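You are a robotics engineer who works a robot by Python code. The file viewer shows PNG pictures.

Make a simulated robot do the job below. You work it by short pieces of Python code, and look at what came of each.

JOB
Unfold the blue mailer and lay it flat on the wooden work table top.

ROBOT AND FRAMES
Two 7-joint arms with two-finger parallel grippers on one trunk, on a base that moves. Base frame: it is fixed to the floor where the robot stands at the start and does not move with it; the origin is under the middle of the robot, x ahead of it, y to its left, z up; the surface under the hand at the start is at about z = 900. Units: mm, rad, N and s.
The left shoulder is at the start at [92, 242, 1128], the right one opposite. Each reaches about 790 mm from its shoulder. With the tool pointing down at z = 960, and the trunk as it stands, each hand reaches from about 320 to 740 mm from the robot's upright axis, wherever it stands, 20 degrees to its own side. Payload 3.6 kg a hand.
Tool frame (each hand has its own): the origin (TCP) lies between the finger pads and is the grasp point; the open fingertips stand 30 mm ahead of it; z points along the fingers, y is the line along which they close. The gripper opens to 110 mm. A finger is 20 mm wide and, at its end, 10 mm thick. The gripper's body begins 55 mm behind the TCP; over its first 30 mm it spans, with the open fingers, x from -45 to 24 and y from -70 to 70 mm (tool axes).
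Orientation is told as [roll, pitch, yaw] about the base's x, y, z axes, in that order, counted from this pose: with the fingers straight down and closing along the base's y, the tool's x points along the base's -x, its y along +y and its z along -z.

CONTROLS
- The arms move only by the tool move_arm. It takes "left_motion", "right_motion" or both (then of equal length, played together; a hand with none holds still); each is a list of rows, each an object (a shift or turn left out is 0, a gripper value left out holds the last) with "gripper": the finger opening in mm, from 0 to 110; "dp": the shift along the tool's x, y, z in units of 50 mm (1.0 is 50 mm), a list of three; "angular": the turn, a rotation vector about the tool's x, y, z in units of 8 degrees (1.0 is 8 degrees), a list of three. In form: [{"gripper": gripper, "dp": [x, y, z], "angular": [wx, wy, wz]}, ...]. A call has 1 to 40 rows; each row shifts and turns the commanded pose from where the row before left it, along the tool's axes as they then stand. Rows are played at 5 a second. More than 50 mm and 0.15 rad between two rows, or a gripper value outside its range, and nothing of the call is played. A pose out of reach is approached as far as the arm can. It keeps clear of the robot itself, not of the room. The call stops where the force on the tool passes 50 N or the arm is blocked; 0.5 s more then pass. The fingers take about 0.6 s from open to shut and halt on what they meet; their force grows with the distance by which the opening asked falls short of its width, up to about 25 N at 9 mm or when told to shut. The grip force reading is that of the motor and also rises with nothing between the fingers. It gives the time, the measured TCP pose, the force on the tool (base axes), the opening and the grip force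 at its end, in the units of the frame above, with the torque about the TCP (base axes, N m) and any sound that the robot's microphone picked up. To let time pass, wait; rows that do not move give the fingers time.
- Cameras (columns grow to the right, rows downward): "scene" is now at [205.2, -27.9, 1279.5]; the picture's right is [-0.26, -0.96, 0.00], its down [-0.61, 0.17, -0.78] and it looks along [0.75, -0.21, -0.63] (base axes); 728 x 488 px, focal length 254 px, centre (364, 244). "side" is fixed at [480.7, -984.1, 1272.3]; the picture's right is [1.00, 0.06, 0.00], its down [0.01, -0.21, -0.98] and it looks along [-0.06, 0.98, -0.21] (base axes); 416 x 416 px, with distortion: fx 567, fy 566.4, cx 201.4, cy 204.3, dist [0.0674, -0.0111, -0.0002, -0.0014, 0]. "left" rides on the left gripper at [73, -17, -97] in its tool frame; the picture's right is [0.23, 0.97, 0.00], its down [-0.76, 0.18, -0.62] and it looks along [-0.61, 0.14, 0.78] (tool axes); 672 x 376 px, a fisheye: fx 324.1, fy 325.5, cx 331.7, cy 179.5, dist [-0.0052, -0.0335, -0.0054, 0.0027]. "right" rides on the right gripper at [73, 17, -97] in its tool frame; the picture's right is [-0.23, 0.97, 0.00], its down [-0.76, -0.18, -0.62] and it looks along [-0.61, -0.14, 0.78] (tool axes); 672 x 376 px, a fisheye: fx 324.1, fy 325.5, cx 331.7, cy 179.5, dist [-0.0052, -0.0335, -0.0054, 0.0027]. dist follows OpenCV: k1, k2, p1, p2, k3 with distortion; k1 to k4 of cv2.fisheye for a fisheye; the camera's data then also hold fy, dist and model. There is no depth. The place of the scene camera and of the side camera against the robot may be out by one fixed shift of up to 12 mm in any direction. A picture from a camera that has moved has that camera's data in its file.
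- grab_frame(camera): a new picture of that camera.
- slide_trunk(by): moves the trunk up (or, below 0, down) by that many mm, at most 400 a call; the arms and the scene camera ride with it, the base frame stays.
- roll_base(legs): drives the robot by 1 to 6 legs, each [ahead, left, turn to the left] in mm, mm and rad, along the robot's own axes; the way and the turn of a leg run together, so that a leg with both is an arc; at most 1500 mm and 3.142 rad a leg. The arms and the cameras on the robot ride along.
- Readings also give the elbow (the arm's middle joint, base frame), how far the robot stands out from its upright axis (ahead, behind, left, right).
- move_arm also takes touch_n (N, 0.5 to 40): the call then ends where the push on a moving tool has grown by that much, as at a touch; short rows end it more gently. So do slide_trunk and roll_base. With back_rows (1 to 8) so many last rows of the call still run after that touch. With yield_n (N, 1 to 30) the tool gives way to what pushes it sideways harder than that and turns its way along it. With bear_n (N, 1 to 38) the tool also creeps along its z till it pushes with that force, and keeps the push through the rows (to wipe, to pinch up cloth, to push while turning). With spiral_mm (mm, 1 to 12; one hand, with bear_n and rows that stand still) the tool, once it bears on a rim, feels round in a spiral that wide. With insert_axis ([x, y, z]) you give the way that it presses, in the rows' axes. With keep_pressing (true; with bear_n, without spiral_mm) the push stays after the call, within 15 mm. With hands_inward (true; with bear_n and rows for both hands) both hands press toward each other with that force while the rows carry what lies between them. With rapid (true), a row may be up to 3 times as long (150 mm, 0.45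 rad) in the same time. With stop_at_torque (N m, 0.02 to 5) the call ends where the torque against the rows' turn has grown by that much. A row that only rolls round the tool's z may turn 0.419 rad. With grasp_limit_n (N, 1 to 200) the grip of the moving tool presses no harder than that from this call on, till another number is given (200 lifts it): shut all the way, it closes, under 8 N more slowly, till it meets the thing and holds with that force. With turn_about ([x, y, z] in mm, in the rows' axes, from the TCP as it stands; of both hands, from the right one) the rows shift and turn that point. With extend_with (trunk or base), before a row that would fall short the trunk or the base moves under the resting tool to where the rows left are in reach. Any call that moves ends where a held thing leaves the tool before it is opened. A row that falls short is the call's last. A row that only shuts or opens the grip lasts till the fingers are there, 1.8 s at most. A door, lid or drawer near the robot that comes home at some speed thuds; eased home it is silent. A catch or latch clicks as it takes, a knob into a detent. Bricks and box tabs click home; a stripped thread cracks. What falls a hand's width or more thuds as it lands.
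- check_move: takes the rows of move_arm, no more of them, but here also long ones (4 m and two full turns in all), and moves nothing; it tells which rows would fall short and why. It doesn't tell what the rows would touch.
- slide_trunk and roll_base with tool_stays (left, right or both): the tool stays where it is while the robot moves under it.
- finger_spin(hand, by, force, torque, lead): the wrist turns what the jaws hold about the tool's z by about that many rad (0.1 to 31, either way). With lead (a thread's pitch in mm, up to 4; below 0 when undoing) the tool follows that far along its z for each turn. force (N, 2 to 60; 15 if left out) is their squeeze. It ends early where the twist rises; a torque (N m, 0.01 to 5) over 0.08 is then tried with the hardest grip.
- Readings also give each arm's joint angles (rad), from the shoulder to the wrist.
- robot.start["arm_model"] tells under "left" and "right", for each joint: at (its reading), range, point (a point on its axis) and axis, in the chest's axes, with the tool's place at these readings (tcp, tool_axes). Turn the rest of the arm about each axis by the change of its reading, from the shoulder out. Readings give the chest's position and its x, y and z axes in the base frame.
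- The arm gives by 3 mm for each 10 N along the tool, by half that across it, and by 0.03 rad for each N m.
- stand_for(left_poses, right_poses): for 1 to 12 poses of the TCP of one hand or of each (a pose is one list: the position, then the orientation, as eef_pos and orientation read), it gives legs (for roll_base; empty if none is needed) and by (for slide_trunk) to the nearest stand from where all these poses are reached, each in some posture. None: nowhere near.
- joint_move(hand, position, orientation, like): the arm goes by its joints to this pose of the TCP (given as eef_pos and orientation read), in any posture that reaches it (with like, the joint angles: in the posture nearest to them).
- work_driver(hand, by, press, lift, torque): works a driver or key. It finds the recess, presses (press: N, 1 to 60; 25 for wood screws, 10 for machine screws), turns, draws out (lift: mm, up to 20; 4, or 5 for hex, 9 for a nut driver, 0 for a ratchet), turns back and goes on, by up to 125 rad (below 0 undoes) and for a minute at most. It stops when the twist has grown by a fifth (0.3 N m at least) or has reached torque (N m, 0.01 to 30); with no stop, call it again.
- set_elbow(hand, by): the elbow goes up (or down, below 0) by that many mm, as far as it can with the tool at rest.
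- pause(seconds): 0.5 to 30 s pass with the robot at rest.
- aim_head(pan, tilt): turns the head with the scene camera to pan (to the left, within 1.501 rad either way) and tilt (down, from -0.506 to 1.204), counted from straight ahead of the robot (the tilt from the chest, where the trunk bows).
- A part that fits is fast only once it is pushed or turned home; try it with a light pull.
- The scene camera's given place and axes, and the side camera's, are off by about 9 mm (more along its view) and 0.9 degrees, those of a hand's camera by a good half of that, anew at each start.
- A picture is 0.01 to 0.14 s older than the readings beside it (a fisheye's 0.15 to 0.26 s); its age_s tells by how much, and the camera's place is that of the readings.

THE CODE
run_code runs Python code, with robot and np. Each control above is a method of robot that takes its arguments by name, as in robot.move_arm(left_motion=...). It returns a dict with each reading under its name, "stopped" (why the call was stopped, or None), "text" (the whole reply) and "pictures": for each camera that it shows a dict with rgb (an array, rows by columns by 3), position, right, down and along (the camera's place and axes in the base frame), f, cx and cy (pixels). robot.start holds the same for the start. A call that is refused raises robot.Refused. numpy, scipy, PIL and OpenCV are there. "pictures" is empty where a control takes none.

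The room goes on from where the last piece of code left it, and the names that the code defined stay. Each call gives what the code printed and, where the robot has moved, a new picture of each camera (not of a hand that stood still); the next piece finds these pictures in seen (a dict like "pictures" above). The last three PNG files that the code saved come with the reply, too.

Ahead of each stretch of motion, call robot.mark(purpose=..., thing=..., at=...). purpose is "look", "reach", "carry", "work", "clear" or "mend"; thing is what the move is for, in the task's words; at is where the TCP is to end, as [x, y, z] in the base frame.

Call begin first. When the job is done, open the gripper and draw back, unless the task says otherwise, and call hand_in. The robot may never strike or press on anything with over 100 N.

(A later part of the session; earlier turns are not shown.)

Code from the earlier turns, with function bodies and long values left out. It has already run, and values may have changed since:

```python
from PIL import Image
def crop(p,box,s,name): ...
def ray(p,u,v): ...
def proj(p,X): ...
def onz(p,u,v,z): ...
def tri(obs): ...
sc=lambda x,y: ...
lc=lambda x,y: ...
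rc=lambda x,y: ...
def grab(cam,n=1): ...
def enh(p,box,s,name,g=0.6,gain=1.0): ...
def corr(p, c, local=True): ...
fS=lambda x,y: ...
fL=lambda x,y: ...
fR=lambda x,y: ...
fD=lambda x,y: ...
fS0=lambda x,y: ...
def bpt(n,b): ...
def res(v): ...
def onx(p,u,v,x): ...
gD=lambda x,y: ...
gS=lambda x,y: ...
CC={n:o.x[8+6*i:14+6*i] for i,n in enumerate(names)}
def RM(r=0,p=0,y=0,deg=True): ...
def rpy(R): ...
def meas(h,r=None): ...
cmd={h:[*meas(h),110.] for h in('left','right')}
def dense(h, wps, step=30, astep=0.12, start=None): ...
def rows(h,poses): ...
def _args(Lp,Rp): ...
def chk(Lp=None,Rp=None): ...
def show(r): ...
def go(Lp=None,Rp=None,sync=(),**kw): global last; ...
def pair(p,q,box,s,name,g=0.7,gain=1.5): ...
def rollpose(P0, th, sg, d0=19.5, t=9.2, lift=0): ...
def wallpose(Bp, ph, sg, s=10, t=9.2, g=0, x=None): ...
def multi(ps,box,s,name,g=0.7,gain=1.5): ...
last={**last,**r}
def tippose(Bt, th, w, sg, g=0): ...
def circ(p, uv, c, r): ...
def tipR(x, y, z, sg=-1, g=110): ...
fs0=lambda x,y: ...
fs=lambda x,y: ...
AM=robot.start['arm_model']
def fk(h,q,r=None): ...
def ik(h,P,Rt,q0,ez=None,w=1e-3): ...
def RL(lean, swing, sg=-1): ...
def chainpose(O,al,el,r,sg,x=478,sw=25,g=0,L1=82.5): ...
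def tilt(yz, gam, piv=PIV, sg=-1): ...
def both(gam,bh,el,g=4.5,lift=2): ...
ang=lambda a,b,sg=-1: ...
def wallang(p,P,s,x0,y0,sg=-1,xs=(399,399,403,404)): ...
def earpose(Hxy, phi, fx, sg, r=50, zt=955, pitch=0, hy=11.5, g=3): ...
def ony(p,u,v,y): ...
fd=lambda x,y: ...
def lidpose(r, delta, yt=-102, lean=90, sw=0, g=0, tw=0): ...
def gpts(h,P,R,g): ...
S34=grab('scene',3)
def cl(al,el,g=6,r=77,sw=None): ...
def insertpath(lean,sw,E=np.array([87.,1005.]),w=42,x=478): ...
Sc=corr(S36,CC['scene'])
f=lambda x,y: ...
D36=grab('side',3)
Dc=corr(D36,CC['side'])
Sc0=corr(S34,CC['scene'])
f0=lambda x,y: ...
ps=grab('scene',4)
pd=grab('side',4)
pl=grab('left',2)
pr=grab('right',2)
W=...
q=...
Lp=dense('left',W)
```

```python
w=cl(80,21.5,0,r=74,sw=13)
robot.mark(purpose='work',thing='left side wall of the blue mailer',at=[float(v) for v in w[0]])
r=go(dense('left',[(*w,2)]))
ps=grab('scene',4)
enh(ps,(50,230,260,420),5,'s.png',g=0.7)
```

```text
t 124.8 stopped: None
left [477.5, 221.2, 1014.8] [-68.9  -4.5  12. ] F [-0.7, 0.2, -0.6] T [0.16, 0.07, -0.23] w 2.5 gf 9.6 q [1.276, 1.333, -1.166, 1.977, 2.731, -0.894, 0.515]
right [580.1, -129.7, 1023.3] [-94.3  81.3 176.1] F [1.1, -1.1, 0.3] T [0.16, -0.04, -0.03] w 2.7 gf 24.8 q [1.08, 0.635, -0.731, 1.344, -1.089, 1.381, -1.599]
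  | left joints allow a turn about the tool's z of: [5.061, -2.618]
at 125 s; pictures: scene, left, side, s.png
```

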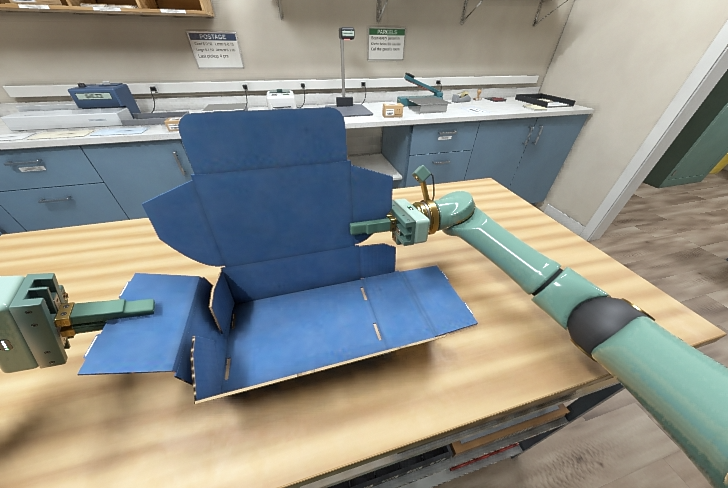

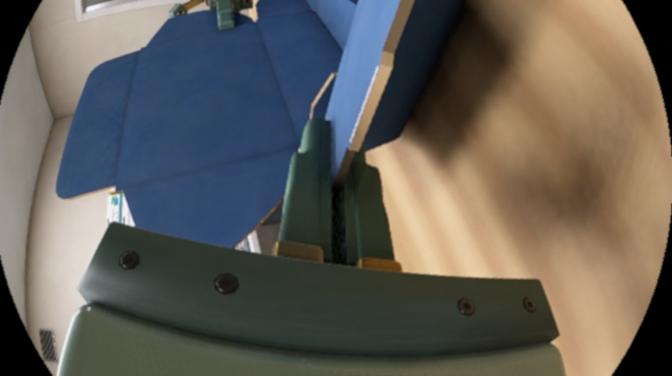

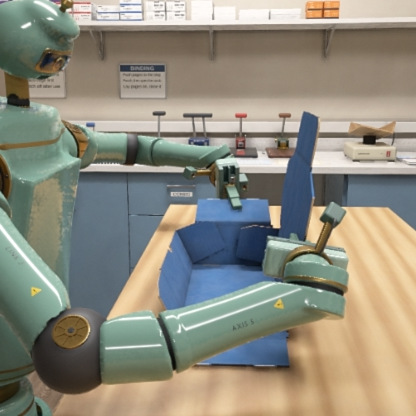

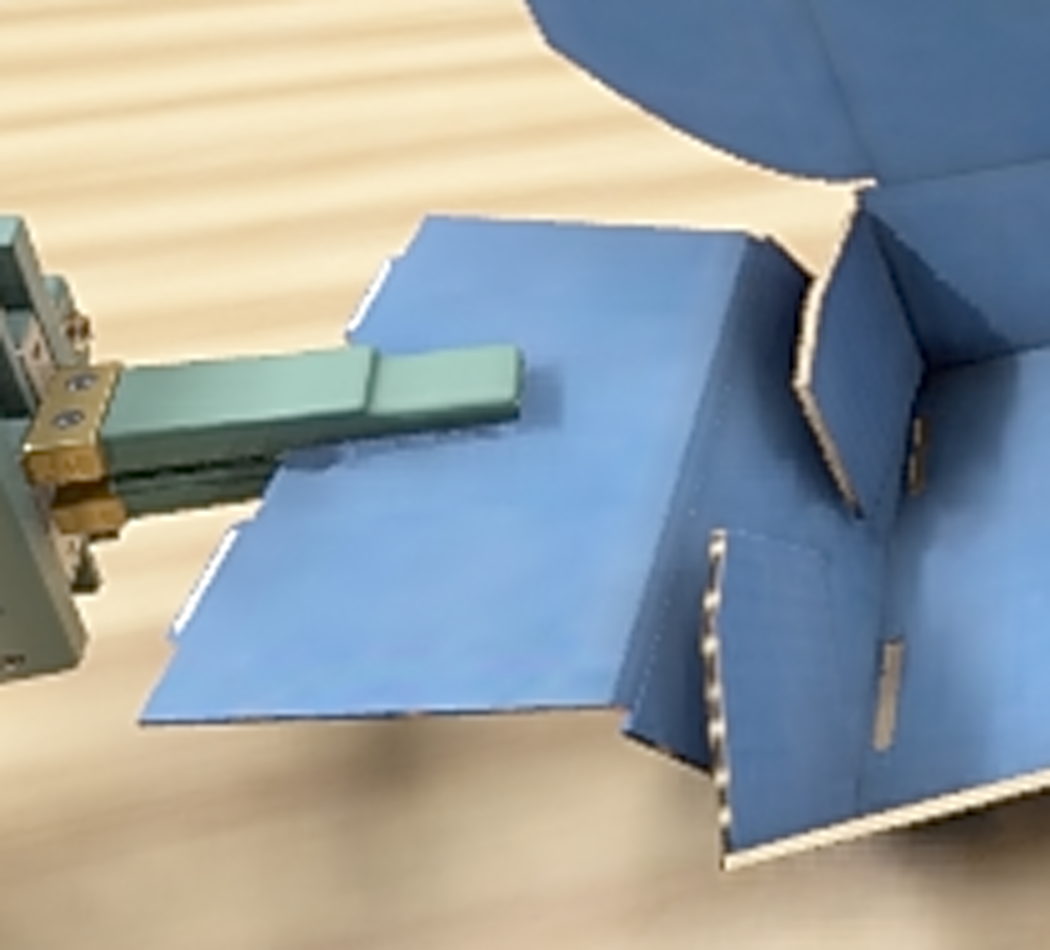

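```python
g=7
W=[(*cl(74,25,g,r=73,sw=13),1),(*cl(64,28,g,r=73,sw=13),1),(*cl(53,30,g,r=73,sw=13),1),(*cl(42,31,g,r=73,sw=13),1),(*cl(31,31,g,r=73,sw=13),1),(*cl(21,31,g,r=73,sw=13),1),(*cl(12,31,g,r=73,sw=13),1),(*cl(5,30,g,r=73,sw=13),1),(*cl(1,30,g,r=73,sw=13),1)]
robot.mark(purpose='work',thing='left side wall of the blue mailer',at=[float(v) for v in W[-1][0]])
r=go(dense('left',[(None,None,g,1)]+W))
ps=grab('scene',4); pd=grab('side',4)
enh(ps,(50,230,290,420),5,'s.png',g=0.7)
enh(pd,(130,170,330,300),5,'d.png',g=0.7)
```

```text
t 127.4 stopped: None
left [478.6, 289.4, 941.0] [-61.1  -6.4  11.3] F [-0.1, 0.6, 0.9] T [-0.03, 0.01, 0.02] w 6.8 gf 0.6 q [1.161, 1.381, -1.196, 1.827, 2.751, -1.016, 0.326]
right [580.0, -129.1, 1024.0] [-91.4  81.1 178.6] F [0.5, -0.6, 0.6] T [-0.04, 0.05, 0.0] w 2.7 gf 24.9 q [1.084, 0.639, -0.735, 1.346, -1.093, 1.381, -1.592]
  | left joints allow a turn about the tool's z of: [3.491, -2.793]
at 127 s; pictures: scene, left, side, s.png, d.png
```

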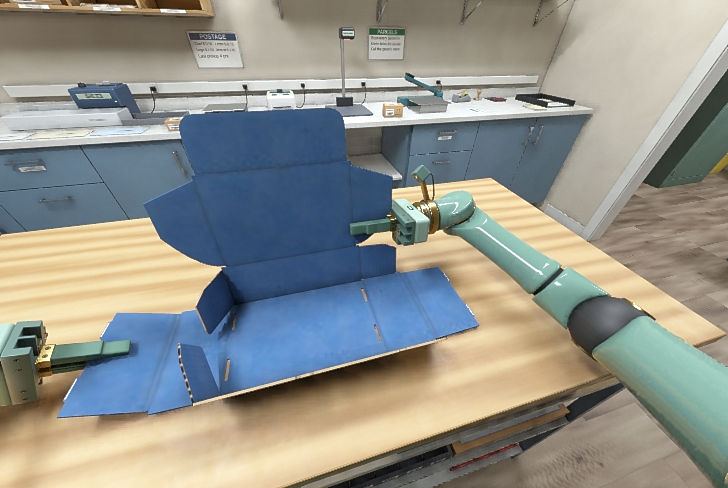

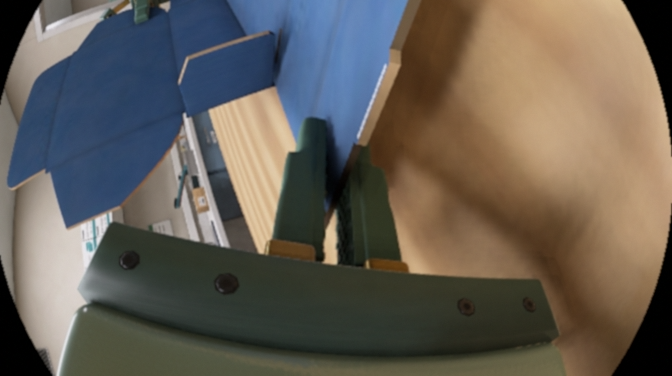

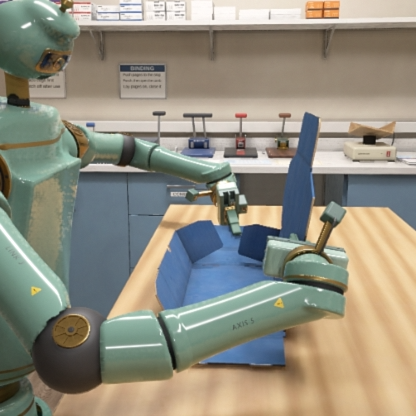

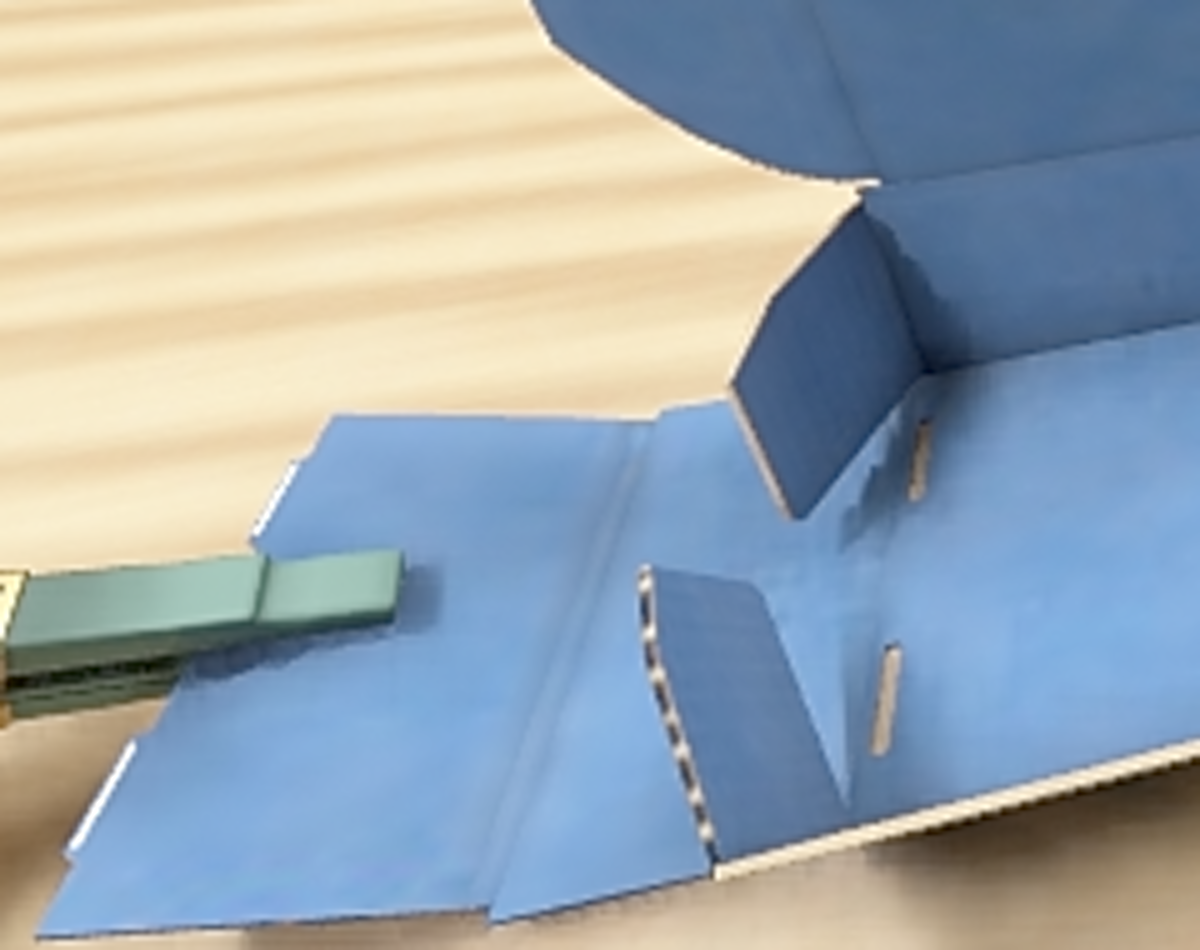

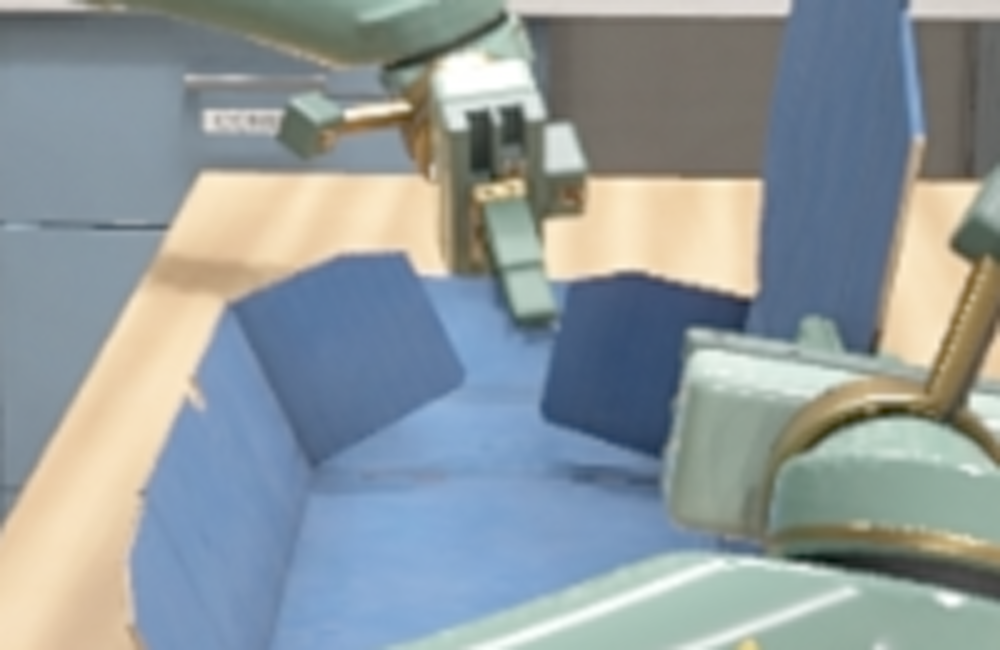

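```python
c=corr(ps,CC['scene'])
def P5(a,b,x0=50,y0=230,s=5): return (x0+a/s-.5,y0+b/s-.5)
print('H1 front',onx(c,*P5(492,922),398),'H2 front',onx(c,*P5(475,908),402),'edge',onx(c,*P5(38,938),402))
print('H1 back',onx(c,*P5(662,410),560),'edge back',onx(c,*P5(332,415),556))
print('back ear tip bottom',onz(c,*P5(797,520),912),'back ear hinge top',ony(c,*P5(862,200),132),'back ear chamfer start',onz(c,*P5(770,300),990))
print('back corner',onz(c,*P5(925,372),903))
print('front ear hinge top',ony(c,*P5(715,872),132),'front ear bottom hinge',ony(c,*P5(848,805),132))
cd=corr(pd,CC['side'])
def D5(a,b): return P5(a,b,130,170,5)
print('back ear tip bottom',tri([(c,*P5(797,520)),(cd,*D5(543,418))]))
print('back ear tip top',tri([(c,*P5(730,387)),(cd,*D5(568,283))]))
print('back ear chamfer',tri([(c,*P5(770,300)),(cd,*D5(630,270))]))
print('front ear tip top',tri([(c,*P5(645,568)),(cd,*D5(405,252))]))
print('front ear tip bottom',tri([(c,*P5(760,585)),(cd,*D5(467,378))]))
print('front ear hinge top',tri([(c,*P5(715,872)),(cd,*D5(230,302))]))
print('front ear hinge bot',tri([(c,*P5(848,805)),(cd,*D5(313,465))]))
print('lid flap',[onx(c,*P5(a,b),x) for a,b,x in[(860,183,572),(700,140,573),(550,45,576)]])
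```

```text
H1 front [398.  223.6 896.7] H2 front [402.  228.1 898.7] edge [402.  300.5 938.8]
H1 back [560.  217.7 907. ] edge back [556.  301.3 939.4]
back ear tip bottom [495.7 160.  912. ] back ear hinge top [578.1 132.  974.1] back ear chamfer start [520.  144.9 990. ]
back corner [557.1 129.8 903. ]
front ear hinge top [359.  132.  972.5] front ear bottom hinge [399.8 132.  906.3]
back ear tip bottom (array([488.3, 155.6, 920.2]), [0.9, 0.9])
back ear tip top (array([497.7, 155.7, 978.2]), [0.5, 0.5])
back ear chamfer (array([522.8, 146.6, 986.4]), [0.6, 0.6])
front ear tip top (array([430.4, 156.7, 990.4]), [0.6, 0.6])
front ear tip bottom (array([456.1, 154.4, 937. ]), [0.2, 0.2])
front ear hinge top (array([359.1, 131.7, 974. ]), [0.8, 0.8])
front ear hinge bot (array([395.8, 130.2, 907.6]), [3.0, 3.0])
lid flap [array([572. , 127.6, 987.1]), array([ 573. ,  166.7, 1015.2]), array([ 576. ,  192. , 1056.9])]
at 127 s; pictures: none, as the robot has not moved
```

```python
HB=(566,131)
P0,R0_,_=cmd['left']
z=R0_[:,2]
rel=[(P0-22*z+[0,0,-1],None,12,1),(P0-52*z+[0,0,-3],None,12,1)]
e0=earpose(HB,10,-1,1,pitch=5,zt=955)
over=[(np.array([472,322,1000.]),RL(50,12,1),8),(np.array([484,270,1040.]),RL(35,10,1),3),(np.array([498,200,1056.]),RL(16,7,1),3),(e0[0]+[-2,12,60],RL(3,5,1),3),(e0[0]+[0,0,35],e0[1],3),e0]
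phis=[24,38,52,66,80,92,103,113]
sweep=[(*earpose(HB,p,-1,1,pitch=float(np.interp(p,[10,60,113],[5,18,37])),zt=955),1) for p in phis]
path=dense('left',rel+over+sweep,step=40,astep=0.14)
q=np.array(last['left_joint angles'])
for P,R,g in path:
    q,e1,e2,el=ik('left',P,R,q)
    G=gpts('left',P,R,g)
    dl=(560+(G[:,2]-901.5)*np.tan(np.radians(8.4))-G[:,0])
    m=(G[:,2]>990)&(G[:,1]<205)
    print(P.round(),'tip',(P+30*R[:,2]).round(),'minz',G[:,2].min().round(),'lid clr',dl[m].min().round() if m.any() else None,q.round(2),round(e1,1),round(e2,1),el.round())
chk(path);
```

```text
[473. 306. 951.] tip [480. 280. 936.] minz 921.0 lid clr None [ 1.2  1.4 -1.2  1.8  2.8 -1.1  0.3] 0.0 0.0 [ 158.  546. 1100.]
[466. 331. 964.] tip [473. 306. 949.] minz 934.0 lid clr None [ 1.1  1.5 -1.1  1.8  2.9 -1.2  0.3] 0.0 0.0 [ 145.  550. 1109.]
[469. 326. 982.] tip [476. 302. 965.] minz 951.0 lid clr None [ 1.2  1.5 -1.1  1.8  2.7 -1.2  0.5] 0.0 0.0 [ 149.  550. 1112.]
[ 472.  322. 1000.] tip [478. 300. 981.] minz 969.0 lid clr None [ 1.3  1.4 -1.1  1.9  2.6 -1.3  0.7] 0.0 0.0 [ 156.  548. 1114.]
[ 478.  296. 1020.] tip [484. 276. 998.] minz 988.0 lid clr None [ 1.4  1.4 -1.1  1.9  2.5 -1.4  0.9] 0.0 0.0 [ 182.  541. 1114.]
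[ 484.  270. 1040.] tip [ 489.  253. 1016.] minz 1008.0 lid clr None [ 1.6  1.2 -1.1  1.9  2.4 -1.6  1.2] 0.0 0.0 [ 216.  529. 1119.]
[ 489.  247. 1045.] tip [ 493.  232. 1019.] minz 1012.0 lid clr None [ 1.6  1.1 -1.2  1.9  2.4 -1.7  1.4] 0.0 0.0 [ 247.  514. 1126.]
[ 493.  223. 1051.] tip [ 498.  212. 1023.] minz 1017.0 lid clr 70.0 [ 1.8  1.  -1.2  1.9  2.3 -1.8  1.5] 0.0 0.0 [ 277.  495. 1138.]
[ 498.  200. 1056.] tip [ 502.  192. 1027.] minz 1023.0 lid clr 59.0 [ 1.8  0.9 -1.3  1.9  2.4 -1.9  1.6] 0.0 0.0 [ 305.  471. 1154.]
[ 504.  169. 1050.] tip [ 507.  164. 1021.] minz 1018.0 lid clr 51.0 [ 1.9  0.8 -1.4  1.9  2.4 -1.9  1.8] 0.0 0.0 [ 334.  438. 1169.]
[ 510.  137. 1045.] tip [ 512.  136. 1015.] minz 1013.0 lid clr 42.0 [ 1.9  0.6 -1.5  1.8  2.4 -2.   1.8] 0.0 0.0 [ 358.  398. 1184.]
[ 512.  125. 1020.] tip [514. 125. 990.] minz 989.0 lid clr 36.0 [ 1.9  0.6 -1.5  1.8  2.3 -2.   1.9] 0.0 0.0 [ 368.  383. 1176.]
[512. 125. 985.] tip [514. 125. 955.] minz 954.0 lid clr 31.0 [ 1.8  0.6 -1.5  1.8  2.2 -2.   1.9] 0.0 0.0 [ 369.  385. 1153.]
[509. 137. 985.] tip [514. 137. 955.] minz 953.0 lid clr 38.0 [ 1.8  0.6 -1.5  1.9  2.1 -1.9  1.9] 0.0 0.0 [ 362.  400. 1150.]
[510. 149. 984.] tip [516. 149. 955.] minz 953.0 lid clr 42.0 [ 1.8  0.7 -1.5  1.9  2.  -1.9  1.9] 0.0 0.0 [ 354.  413. 1147.]
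[514. 160. 984.] tip [522. 160. 955.] minz 952.0 lid clr 43.0 [ 1.8  0.7 -1.5  2.   2.  -1.9  1.9] 0.0 0.0 [ 346.  424. 1142.]
[522. 171. 983.] tip [532. 171. 955.] minz 951.0 lid clr 41.0 [ 1.8  0.8 -1.5  2.   1.9 -1.9  1.8] 0.0 0.0 [ 339.  434. 1136.]
[532. 178. 982.] tip [545. 178. 955.] minz 950.0 lid clr 37.0 [ 1.7  0.8 -1.5  2.   1.8 -1.8  1.8] 0.0 0.0 [ 333.  441. 1128.]
[542. 181. 981.] tip [557. 181. 955.] minz 950.0 lid clr 33.0 [ 1.7  0.8 -1.4  2.   1.6 -1.8  1.8] 0.0 0.0 [ 331.  444. 1122.]
[549. 182. 980.] tip [565. 182. 955.] minz 949.0 lid clr 31.0 [ 1.7  0.8 -1.4  2.1  1.5 -1.8  1.8] 0.0 0.0 [ 328.  447. 1116.]
[555. 182. 979.] tip [573. 182. 955.] minz 948.0 lid clr 26.0 [ 1.7  0.8 -1.4  2.1  1.4 -1.7  1.8] 0.0 0.0 [ 327.  448. 1111.]
every row is in reach
at 127 s; pictures: scene, side
```

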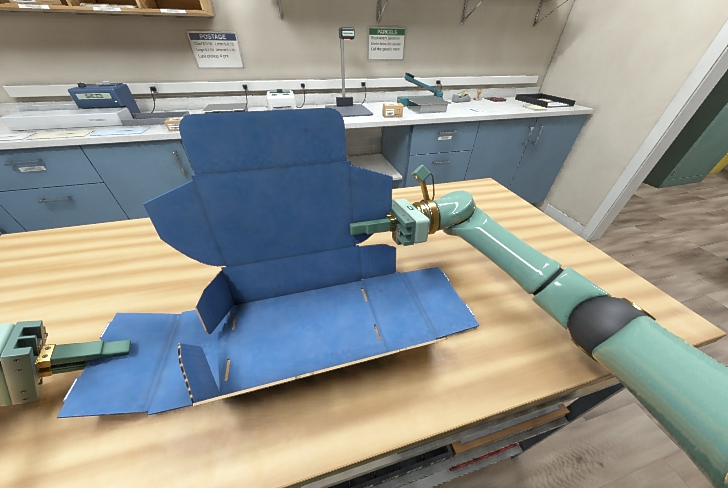

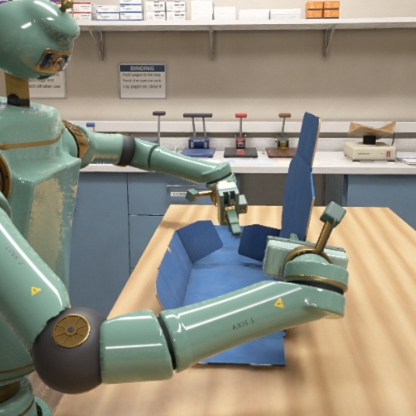

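```python
robot.mark(purpose='clear',thing='left side wall of the blue mailer',at=[float(v) for v in rel[-1][0]])
pa=dense('left',rel+over,step=40,astep=0.14)
r=go(pa[:3],grasp_limit_n=200)
robot.mark(purpose='reach',thing='back-left ear of the blue mailer',at=[float(v) for v in e0[0]])
r=go(pa[3:])
ps=grab('scene',4); pd=grab('side',4)
enh(ps,(50,230,290,440),5,'s.png',g=0.7)
enh(pd,(130,170,330,300),5,'d.png',g=0.7)
```

```text
t 128.7 stopped: None
left [468.0, 325.2, 981.6] [-55.7  -6.9  10.7] F [0.1, 0.3, 0.4] T [0.02, 0.0, -0.01] w 9.6 gf 0.1 q [1.23, 1.468, -1.127, 1.829, 2.737, -1.201, 0.492]
right [580.0, -128.9, 1024.0] [-92.8  81.  177.2] F [-0.3, -0.9, -0.3] T [0.04, 0.08, 0.0] w 2.7 gf 24.7 q [1.082, 0.637, -0.733, 1.344, -1.091, 1.379, -1.593]
  | left joints allow a turn about the tool's z of: [3.491, -2.443]
t 131.2 stopped: None
left [511.0, 124.9, 984.5] [-0.3 -4.8  0.2] F [0.3, 0.2, -0.2] T [0.04, -0.04, -0.02] w 3.4 gf 0.0 q [1.796, 0.565, -1.464, 1.785, 2.215, -2.025, 1.894]
right [580.1, -129.0, 1023.8] [-92.6  81.2 177.5] F [0.2, -0.1, 0.1] T [0.02, 0.01, -0.02] w 2.7 gf 25.6 q [1.084, 0.639, -0.731, 1.349, -1.091, 1.377, -1.588]
  | left joints allow a turn about the tool's z of: [5.411, -1.745]
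at 131 s; pictures: scene, left, side, s.png, d.png
```

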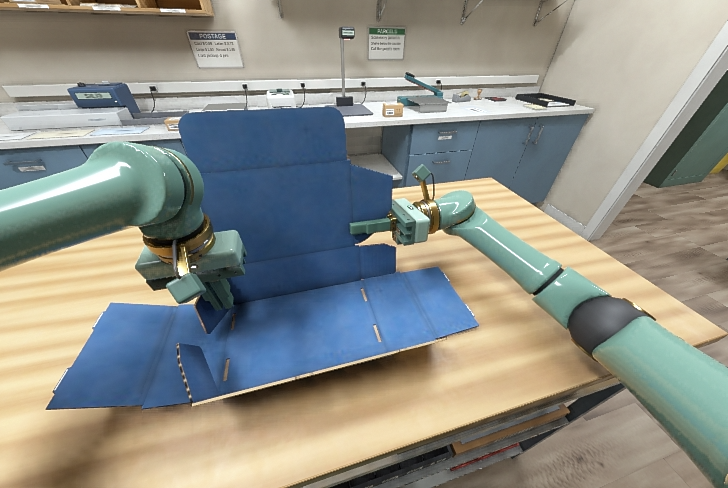

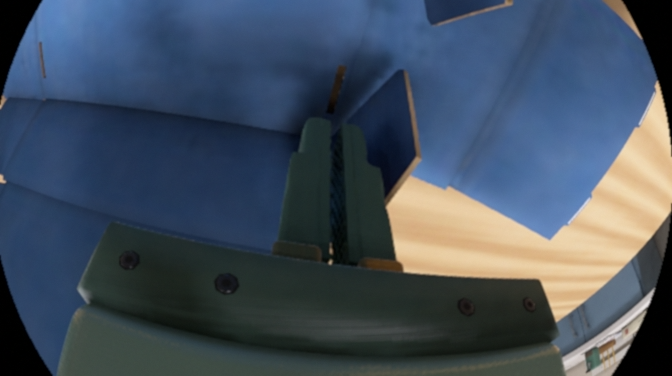

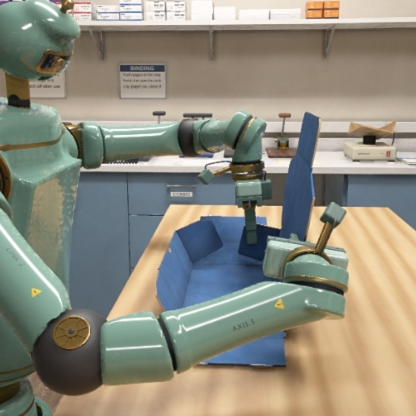

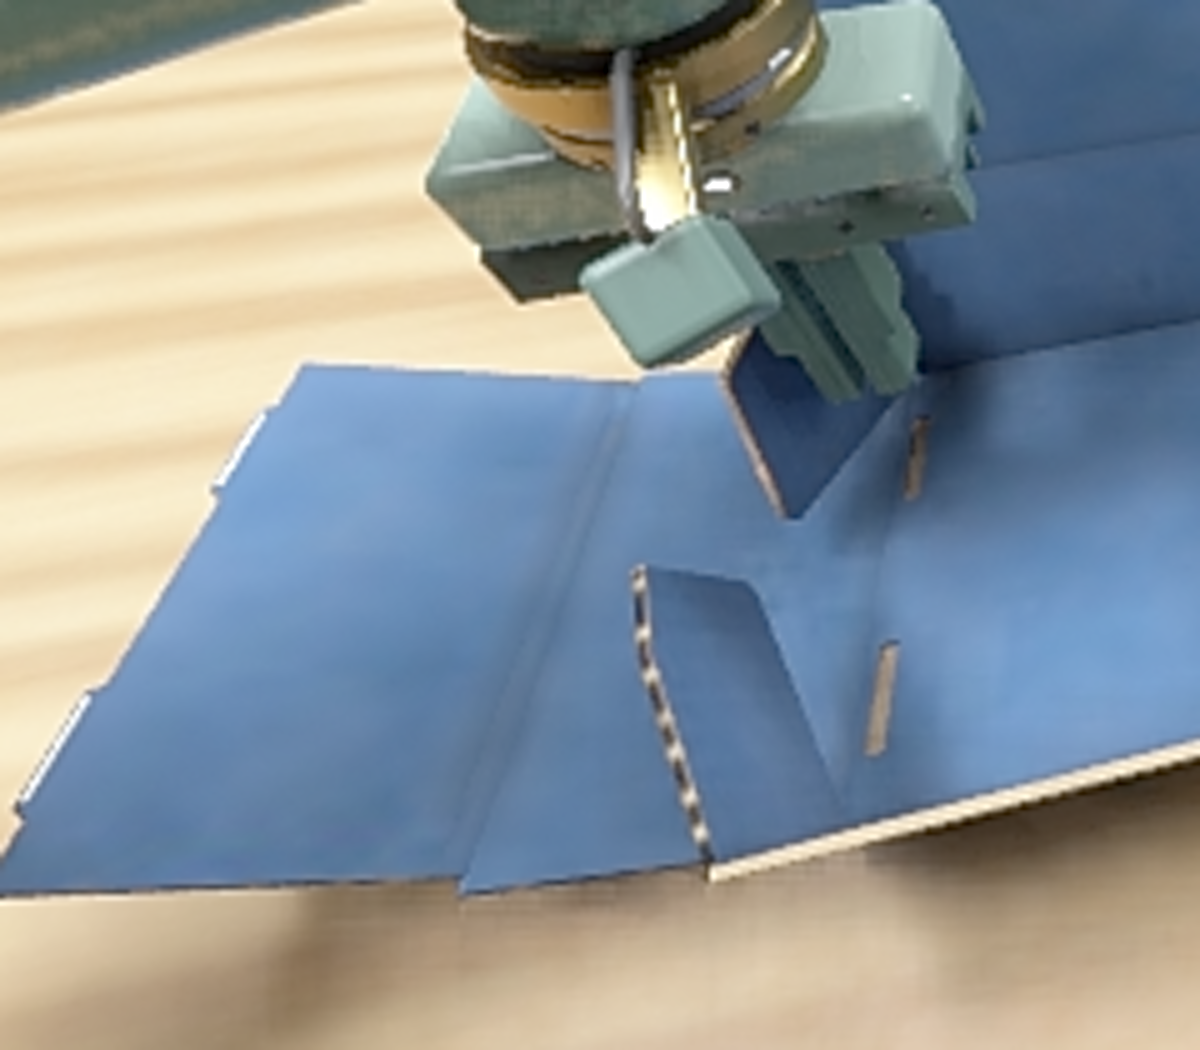

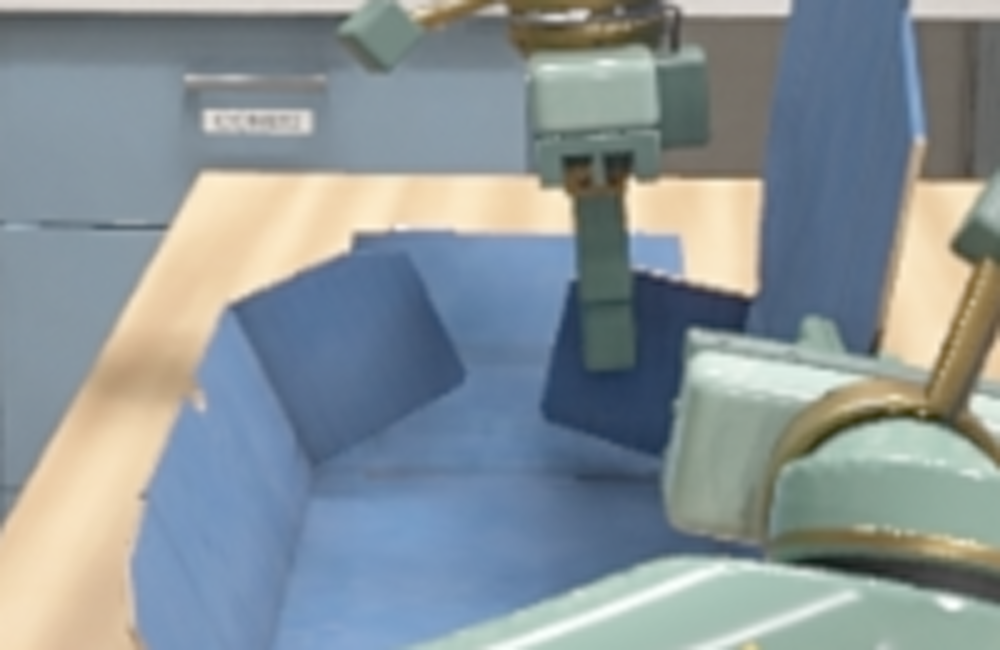

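```python
c=corr(ps,CC['scene']); cd=corr(pd,CC['side'])
print('edge back',tri([(c,*P5(302,365)),(cd,*D5(680,237))]))
print('edge front',tri([(c,46.5,408.7),(cd,*D5(354,235))]))
print('H1 front',onx(c,*P5(462,895),398),'H1 back',onx(c,*P5(640,377),560))
print('edge front',onx(c,46.5,408.7,402),'edge back',onx(c,*P5(302,365),556))
pl=grab('left',3); cL=corr(pl,CC['left']) if 'left' in CC else pl
enh(pl,(340,0,672,260),4,'l.png',g=0.7)
print(CC.keys())
print('edge back L',tri([(c,*P5(302,365)),(cd,*D5(680,237)),(cL,550,239)]))
print('H1 back L',tri([(c,*P5(640,377)),(cL,448,186)]))
```

```text
edge back (array([550.9, 291.6, 966.3]), [1.2, 1.2])
edge front (array([400.3, 291.8, 964.7]), [0.1, 0.1])
H1 front [398.  220.8 915.2] H1 back [560.  216.4 925.1]
edge front [402.  294.4 962.1] edge back [556.  295.8 963.1]
dict_keys(['scene', 'left', 'right', 'side'])
edge back L (array([550.9, 290.6, 965.3]), [2.4, 0.7, 2.6])
H1 back L (array([543.1, 203.8, 940.5]), [2.2, 2.2])
at 131 s; pictures: l.png
```

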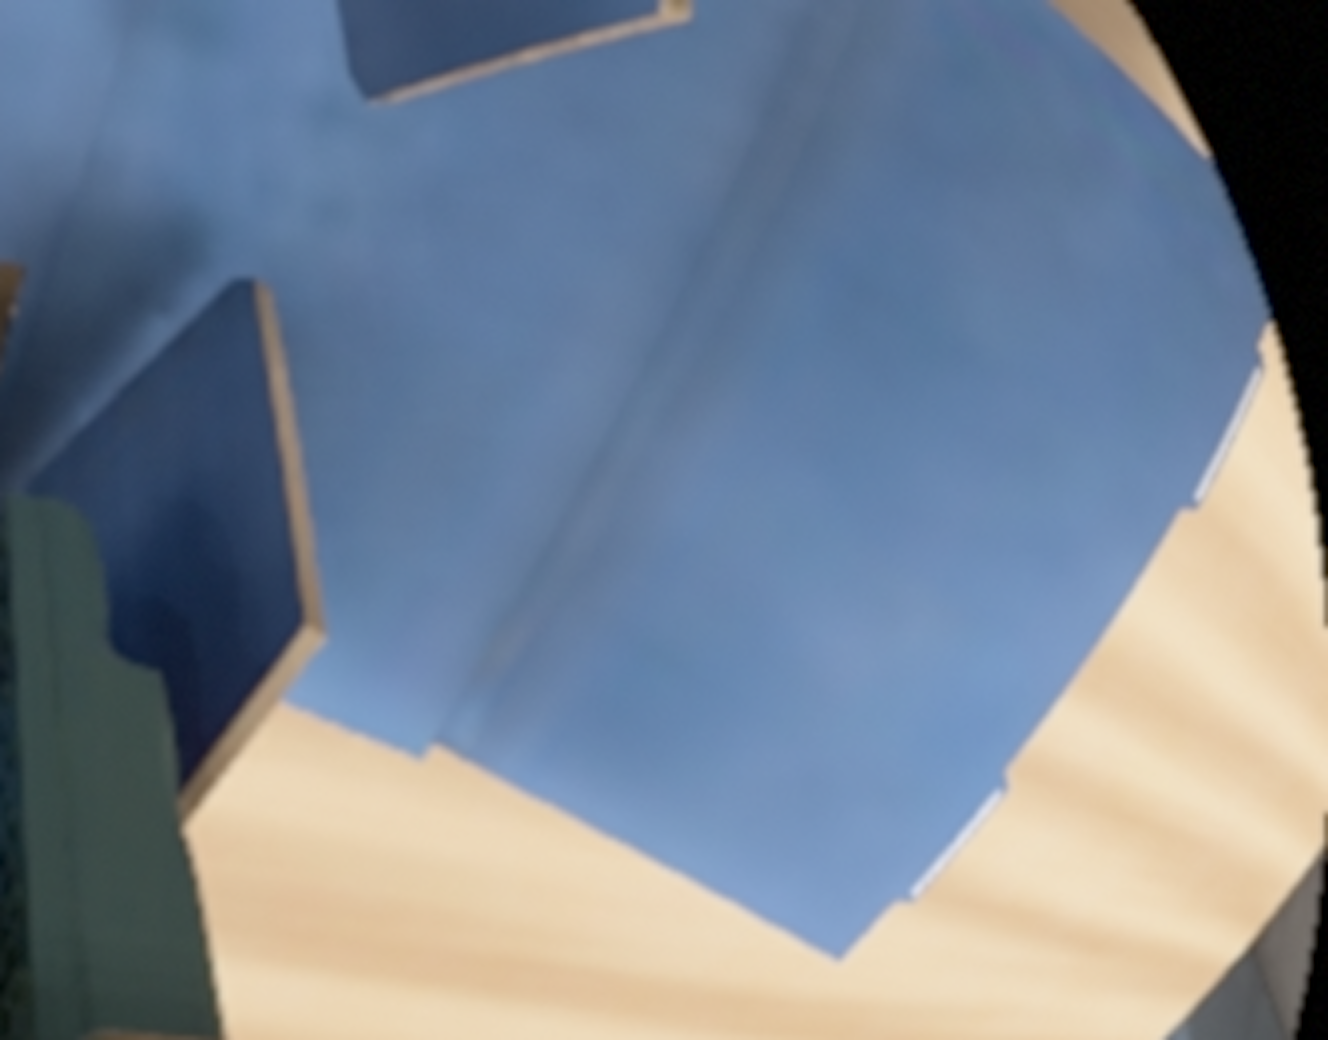

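```python
robot.mark(purpose='work',thing='back-left ear of the blue mailer',at=[float(v) for v in sweep[-1][0]])
r=go(dense('left',sweep))
ps=grab('scene',4); pd=grab('side',4); pl=grab('left',2)
enh(ps,(50,200,290,420),5,'s.png',g=0.7)
enh(pd,(130,170,330,300),5,'d.png',g=0.7)
enh(pl,(100,0,672,300),2,'l.png',g=0.7)
```

```text
t 133.3 stopped: None
left [555.5, 181.4, 979.3] [ -0.2 -36.9   0.4] F [-1.8, 0.7, -1.1] T [0.01, -0.01, 0.0] w 3.4 gf 0.1 q [1.602, 0.803, -1.367, 2.08, 1.459, -1.798, 1.813]
right [580.3, -129.3, 1024.0] [-94.1  81.2 175.7] F [1.3, 0.9, -0.4] T [0.21, 0.01, -0.22] w 2.8 gf 24.6 q [1.079, 0.639, -0.728, 1.354, -1.087, 1.368, -1.587]
  | left joints allow a turn about the tool's z of: [4.712, -1.222]
at 133 s; pictures: scene, left, side, s.png, d.png, l.png
```

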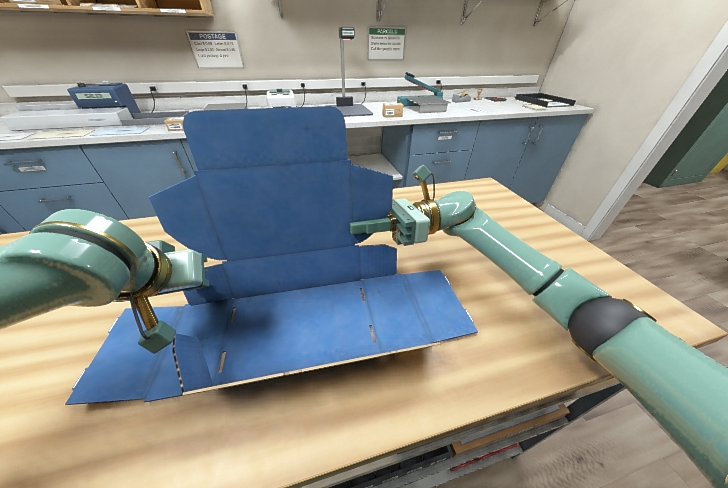

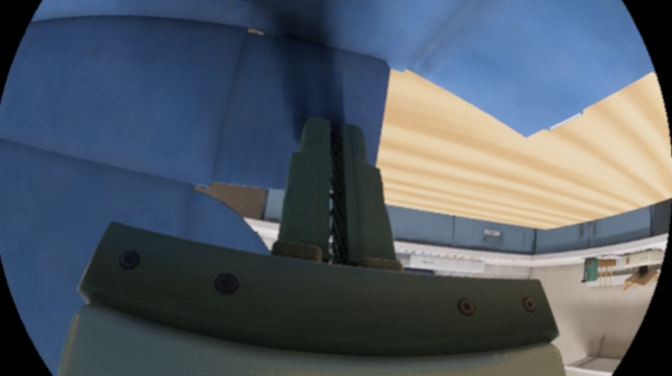

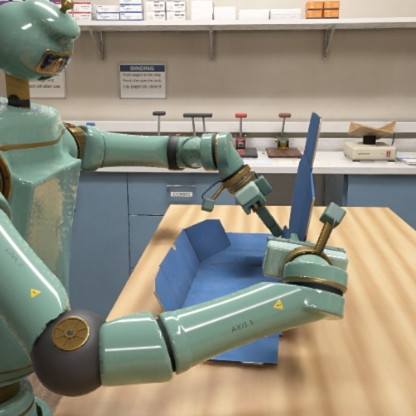

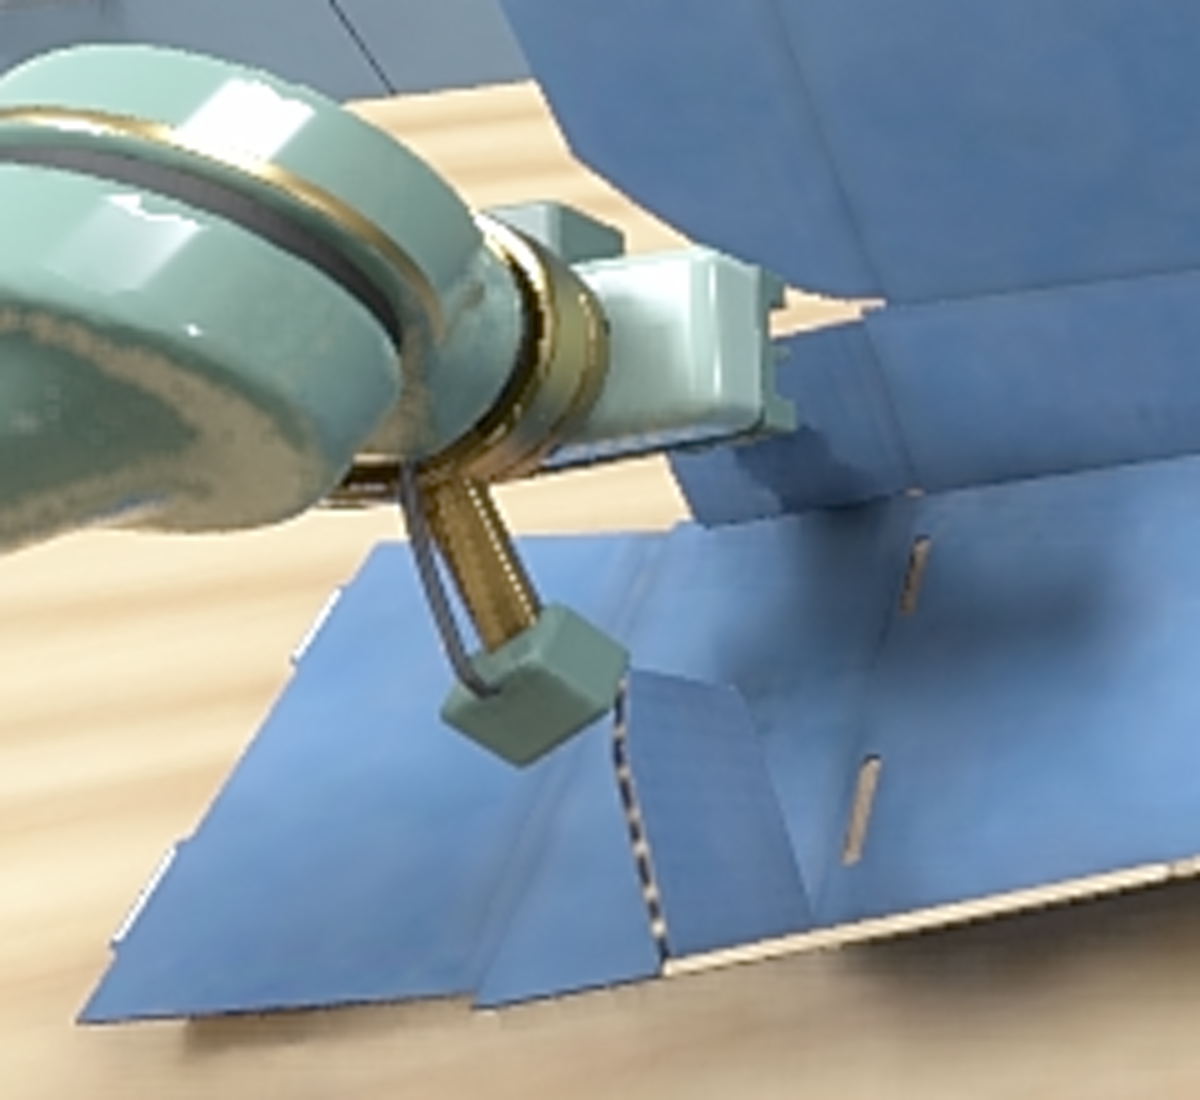

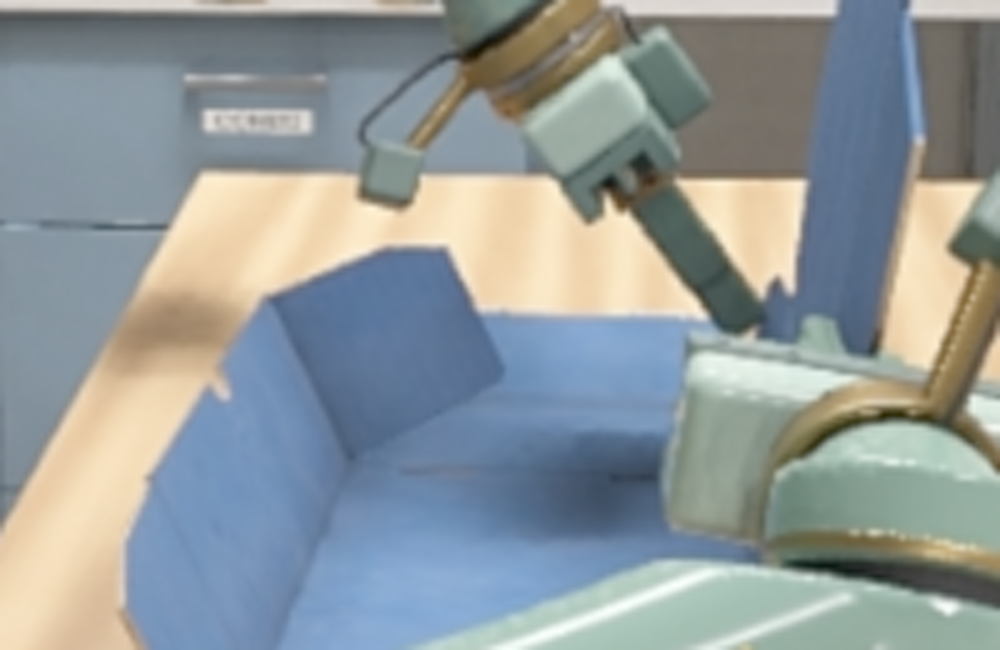

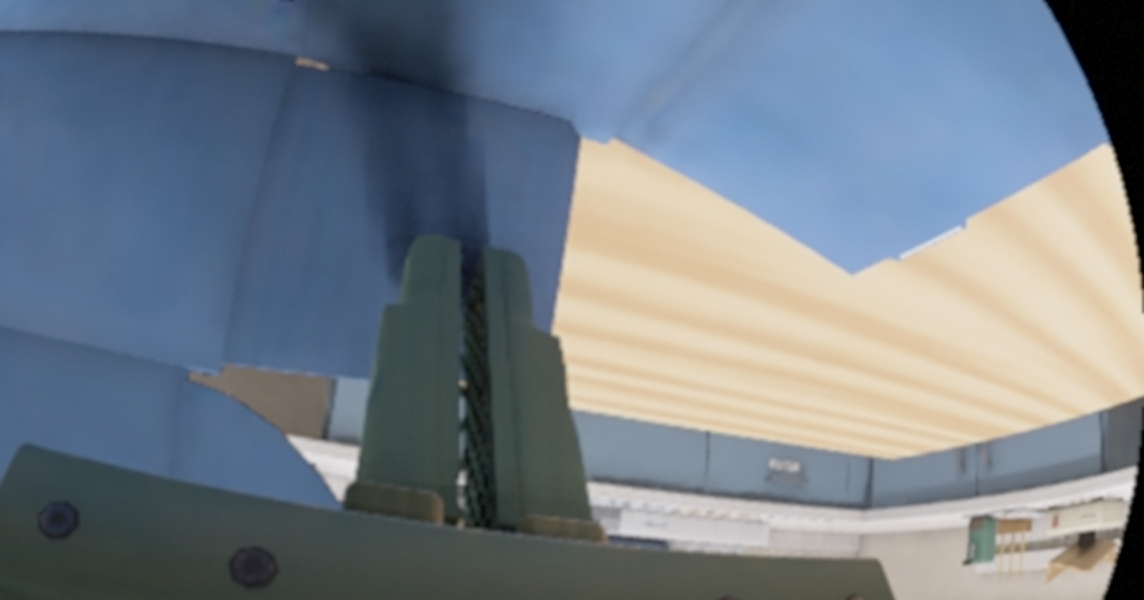

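```python
c=corr(ps,CC['scene']); cd=corr(pd,CC['side']); cL=corr(pl,CC['left'])
S=lambda a,b:P5(a,b,50,200,5)
Lp_=lambda a,b:(100+a/2-.5,b/2-.5)
print('back-left corner',onz(c,*S(912,492),903),tri([(c,*S(912,492)),(cL,*Lp_(298,60))]))
print('ear tip bottom',onz(c,*S(700,522),905),tri([(c,*S(700,522)),(cL,*Lp_(580,132))]))
print('H1 back',tri([(c,*S(675,523)),(cL,*Lp_(610,143))]))
print('edge back',tri([(c,*S(375,545)),(cL,*Lp_(853,273))]),tri([(c,*S(375,545)),(cd,*D5(705,320))]))
print('edge front',onz(c,*S(78,1022),925))
print('ear hinge top',tri([(c,*S(863,310)),(cL,*Lp_(222,372))]))
print('front ear hinge top',tri([(c,*S(665,968)),(cd,*D5(272,297))]))
print('front ear hinge bot',tri([(c,*S(812,918)),(cd,*D5(352,458))]))
print('slots',onz(c,*S(922,538),903),onz(c,*S(850,862),903))
print('right slots',onz(c,362,288,903),onz(c,374,341,903))
enh(ps,(330,220,500,370),6,'s2.png',g=0.7)
```

```text
back-left corner [572.8 135.5 903. ] (array([566.1, 132.6, 909.5]), [0.4, 0.4])
ear tip bottom [576.2 208.8 905. ] (array([574.1, 207.6, 907.5]), [0.3, 0.3])
H1 back (array([577.7, 217.6, 905.7]), [0.3, 0.3])
edge back (array([574.5, 301.6, 925.9]), [0.2, 0.2]) (array([565.4, 295.5, 928.6]), [4.4, 4.4])
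edge front [424.5 311.1 925. ]
ear hinge top (array([587.6, 129.8, 984.2]), [0.9, 0.9])
front ear hinge top (array([375. , 145.2, 972.6]), [0.8, 0.8])
front ear hinge bot (array([410.4, 141.6, 906.7]), [2.1, 2.1])
slots [548.9 129.3 903. ] [429.  136.1 903. ]
right slots [ 532.3 -111.9  903. ] [ 416.5 -101.5  903. ]
at 133 s; pictures: s2.png
```

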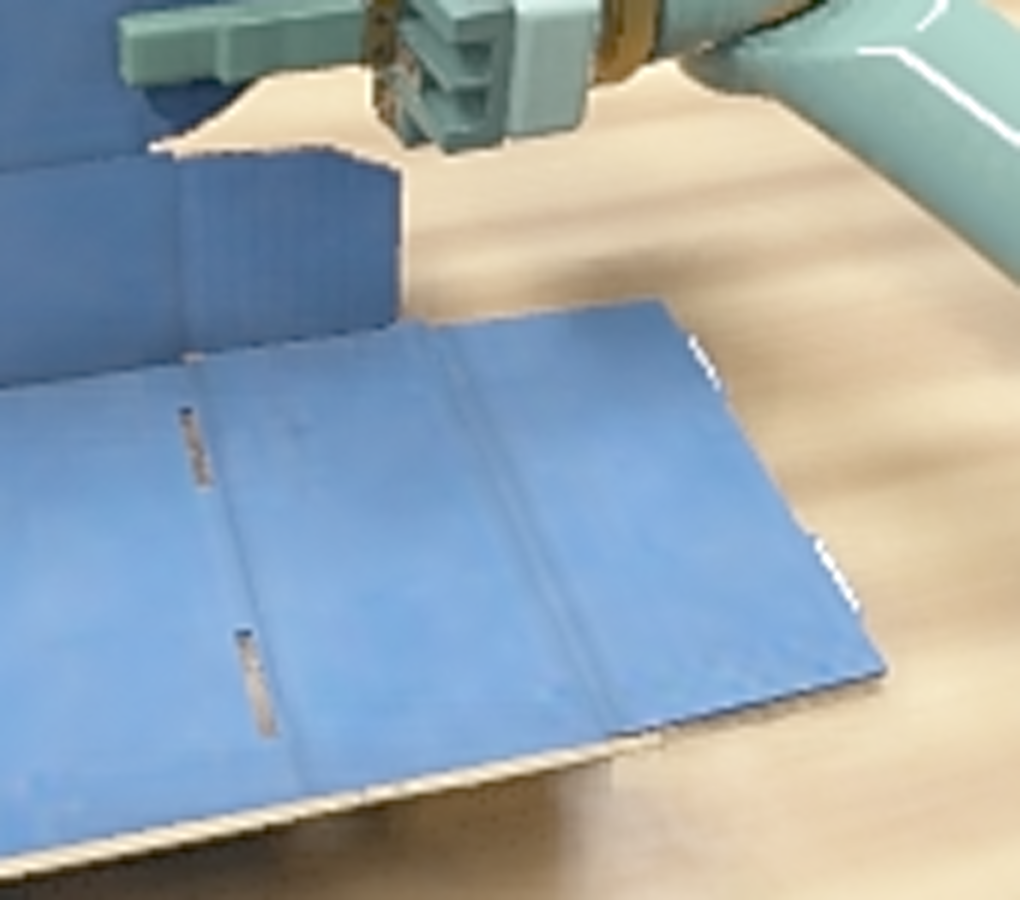

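```python
pl=grab('left',8)
enh(pl,(220,0,440,130),6,'l.png',g=0.6,gain=1.2)
ps=grab('scene',6)
enh(ps,(160,260,260,330),12,'s.png',g=0.6,gain=1.2)
pr=grab('right',3)
enh(pr,(100,0,560,300),3,'r.png',g=0.7)
print(last['text'])
```

```text
clock: 133.3
left_eef_pos: [555.5, 181.4, 979.3]
left_orientation: [-0.004, -0.644, 0.007]
left_wrist_force: [-1.8, 0.7, -1.1]
left_wrist_torque: [0.01, -0.01, 0.0]
left_width: 3.4
left_grip_force: 0.1
left_joint angles: [1.602, 0.803, -1.367, 2.08, 1.459, -1.798, 1.813]
left_elbow: [326.6, 444.9, 1100.2]
right_eef_pos: [580.3, -129.3, 1024.0]
right_orientation: [-1.643, 1.418, 3.066]
right_wrist_force: [1.3, 0.9, -0.4]
right_wrist_torque: [0.21, 0.01, -0.22]
right_width: 2.8
right_grip_force: 24.6
right_joint angles: [1.079, 0.639, -0.728, 1.354, -1.087, 1.368, -1.587]
right_elbow: [310.0, -411.9, 981.2]
left joints allow a turn about the tool's z of: [4.712, -1.222]
trunk travel left (down, up): [-246.0, 517.0]
robot x, y, heading: [-0.5, 0.0, 0.001]
stands out: [638.0, 271.0, 513.0, 489.0]
chest position: [73.7, 0.3, 1134.4]
chest axes: [[0.9799, 0.0, -0.1996], [0.0, 1.0, 0.0001], [0.1996, -0.0001, 0.9799]]
head pan, tilt: [-0.269, 0.682]
at 133 s; pictures: l.png, s.png, r.png
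```

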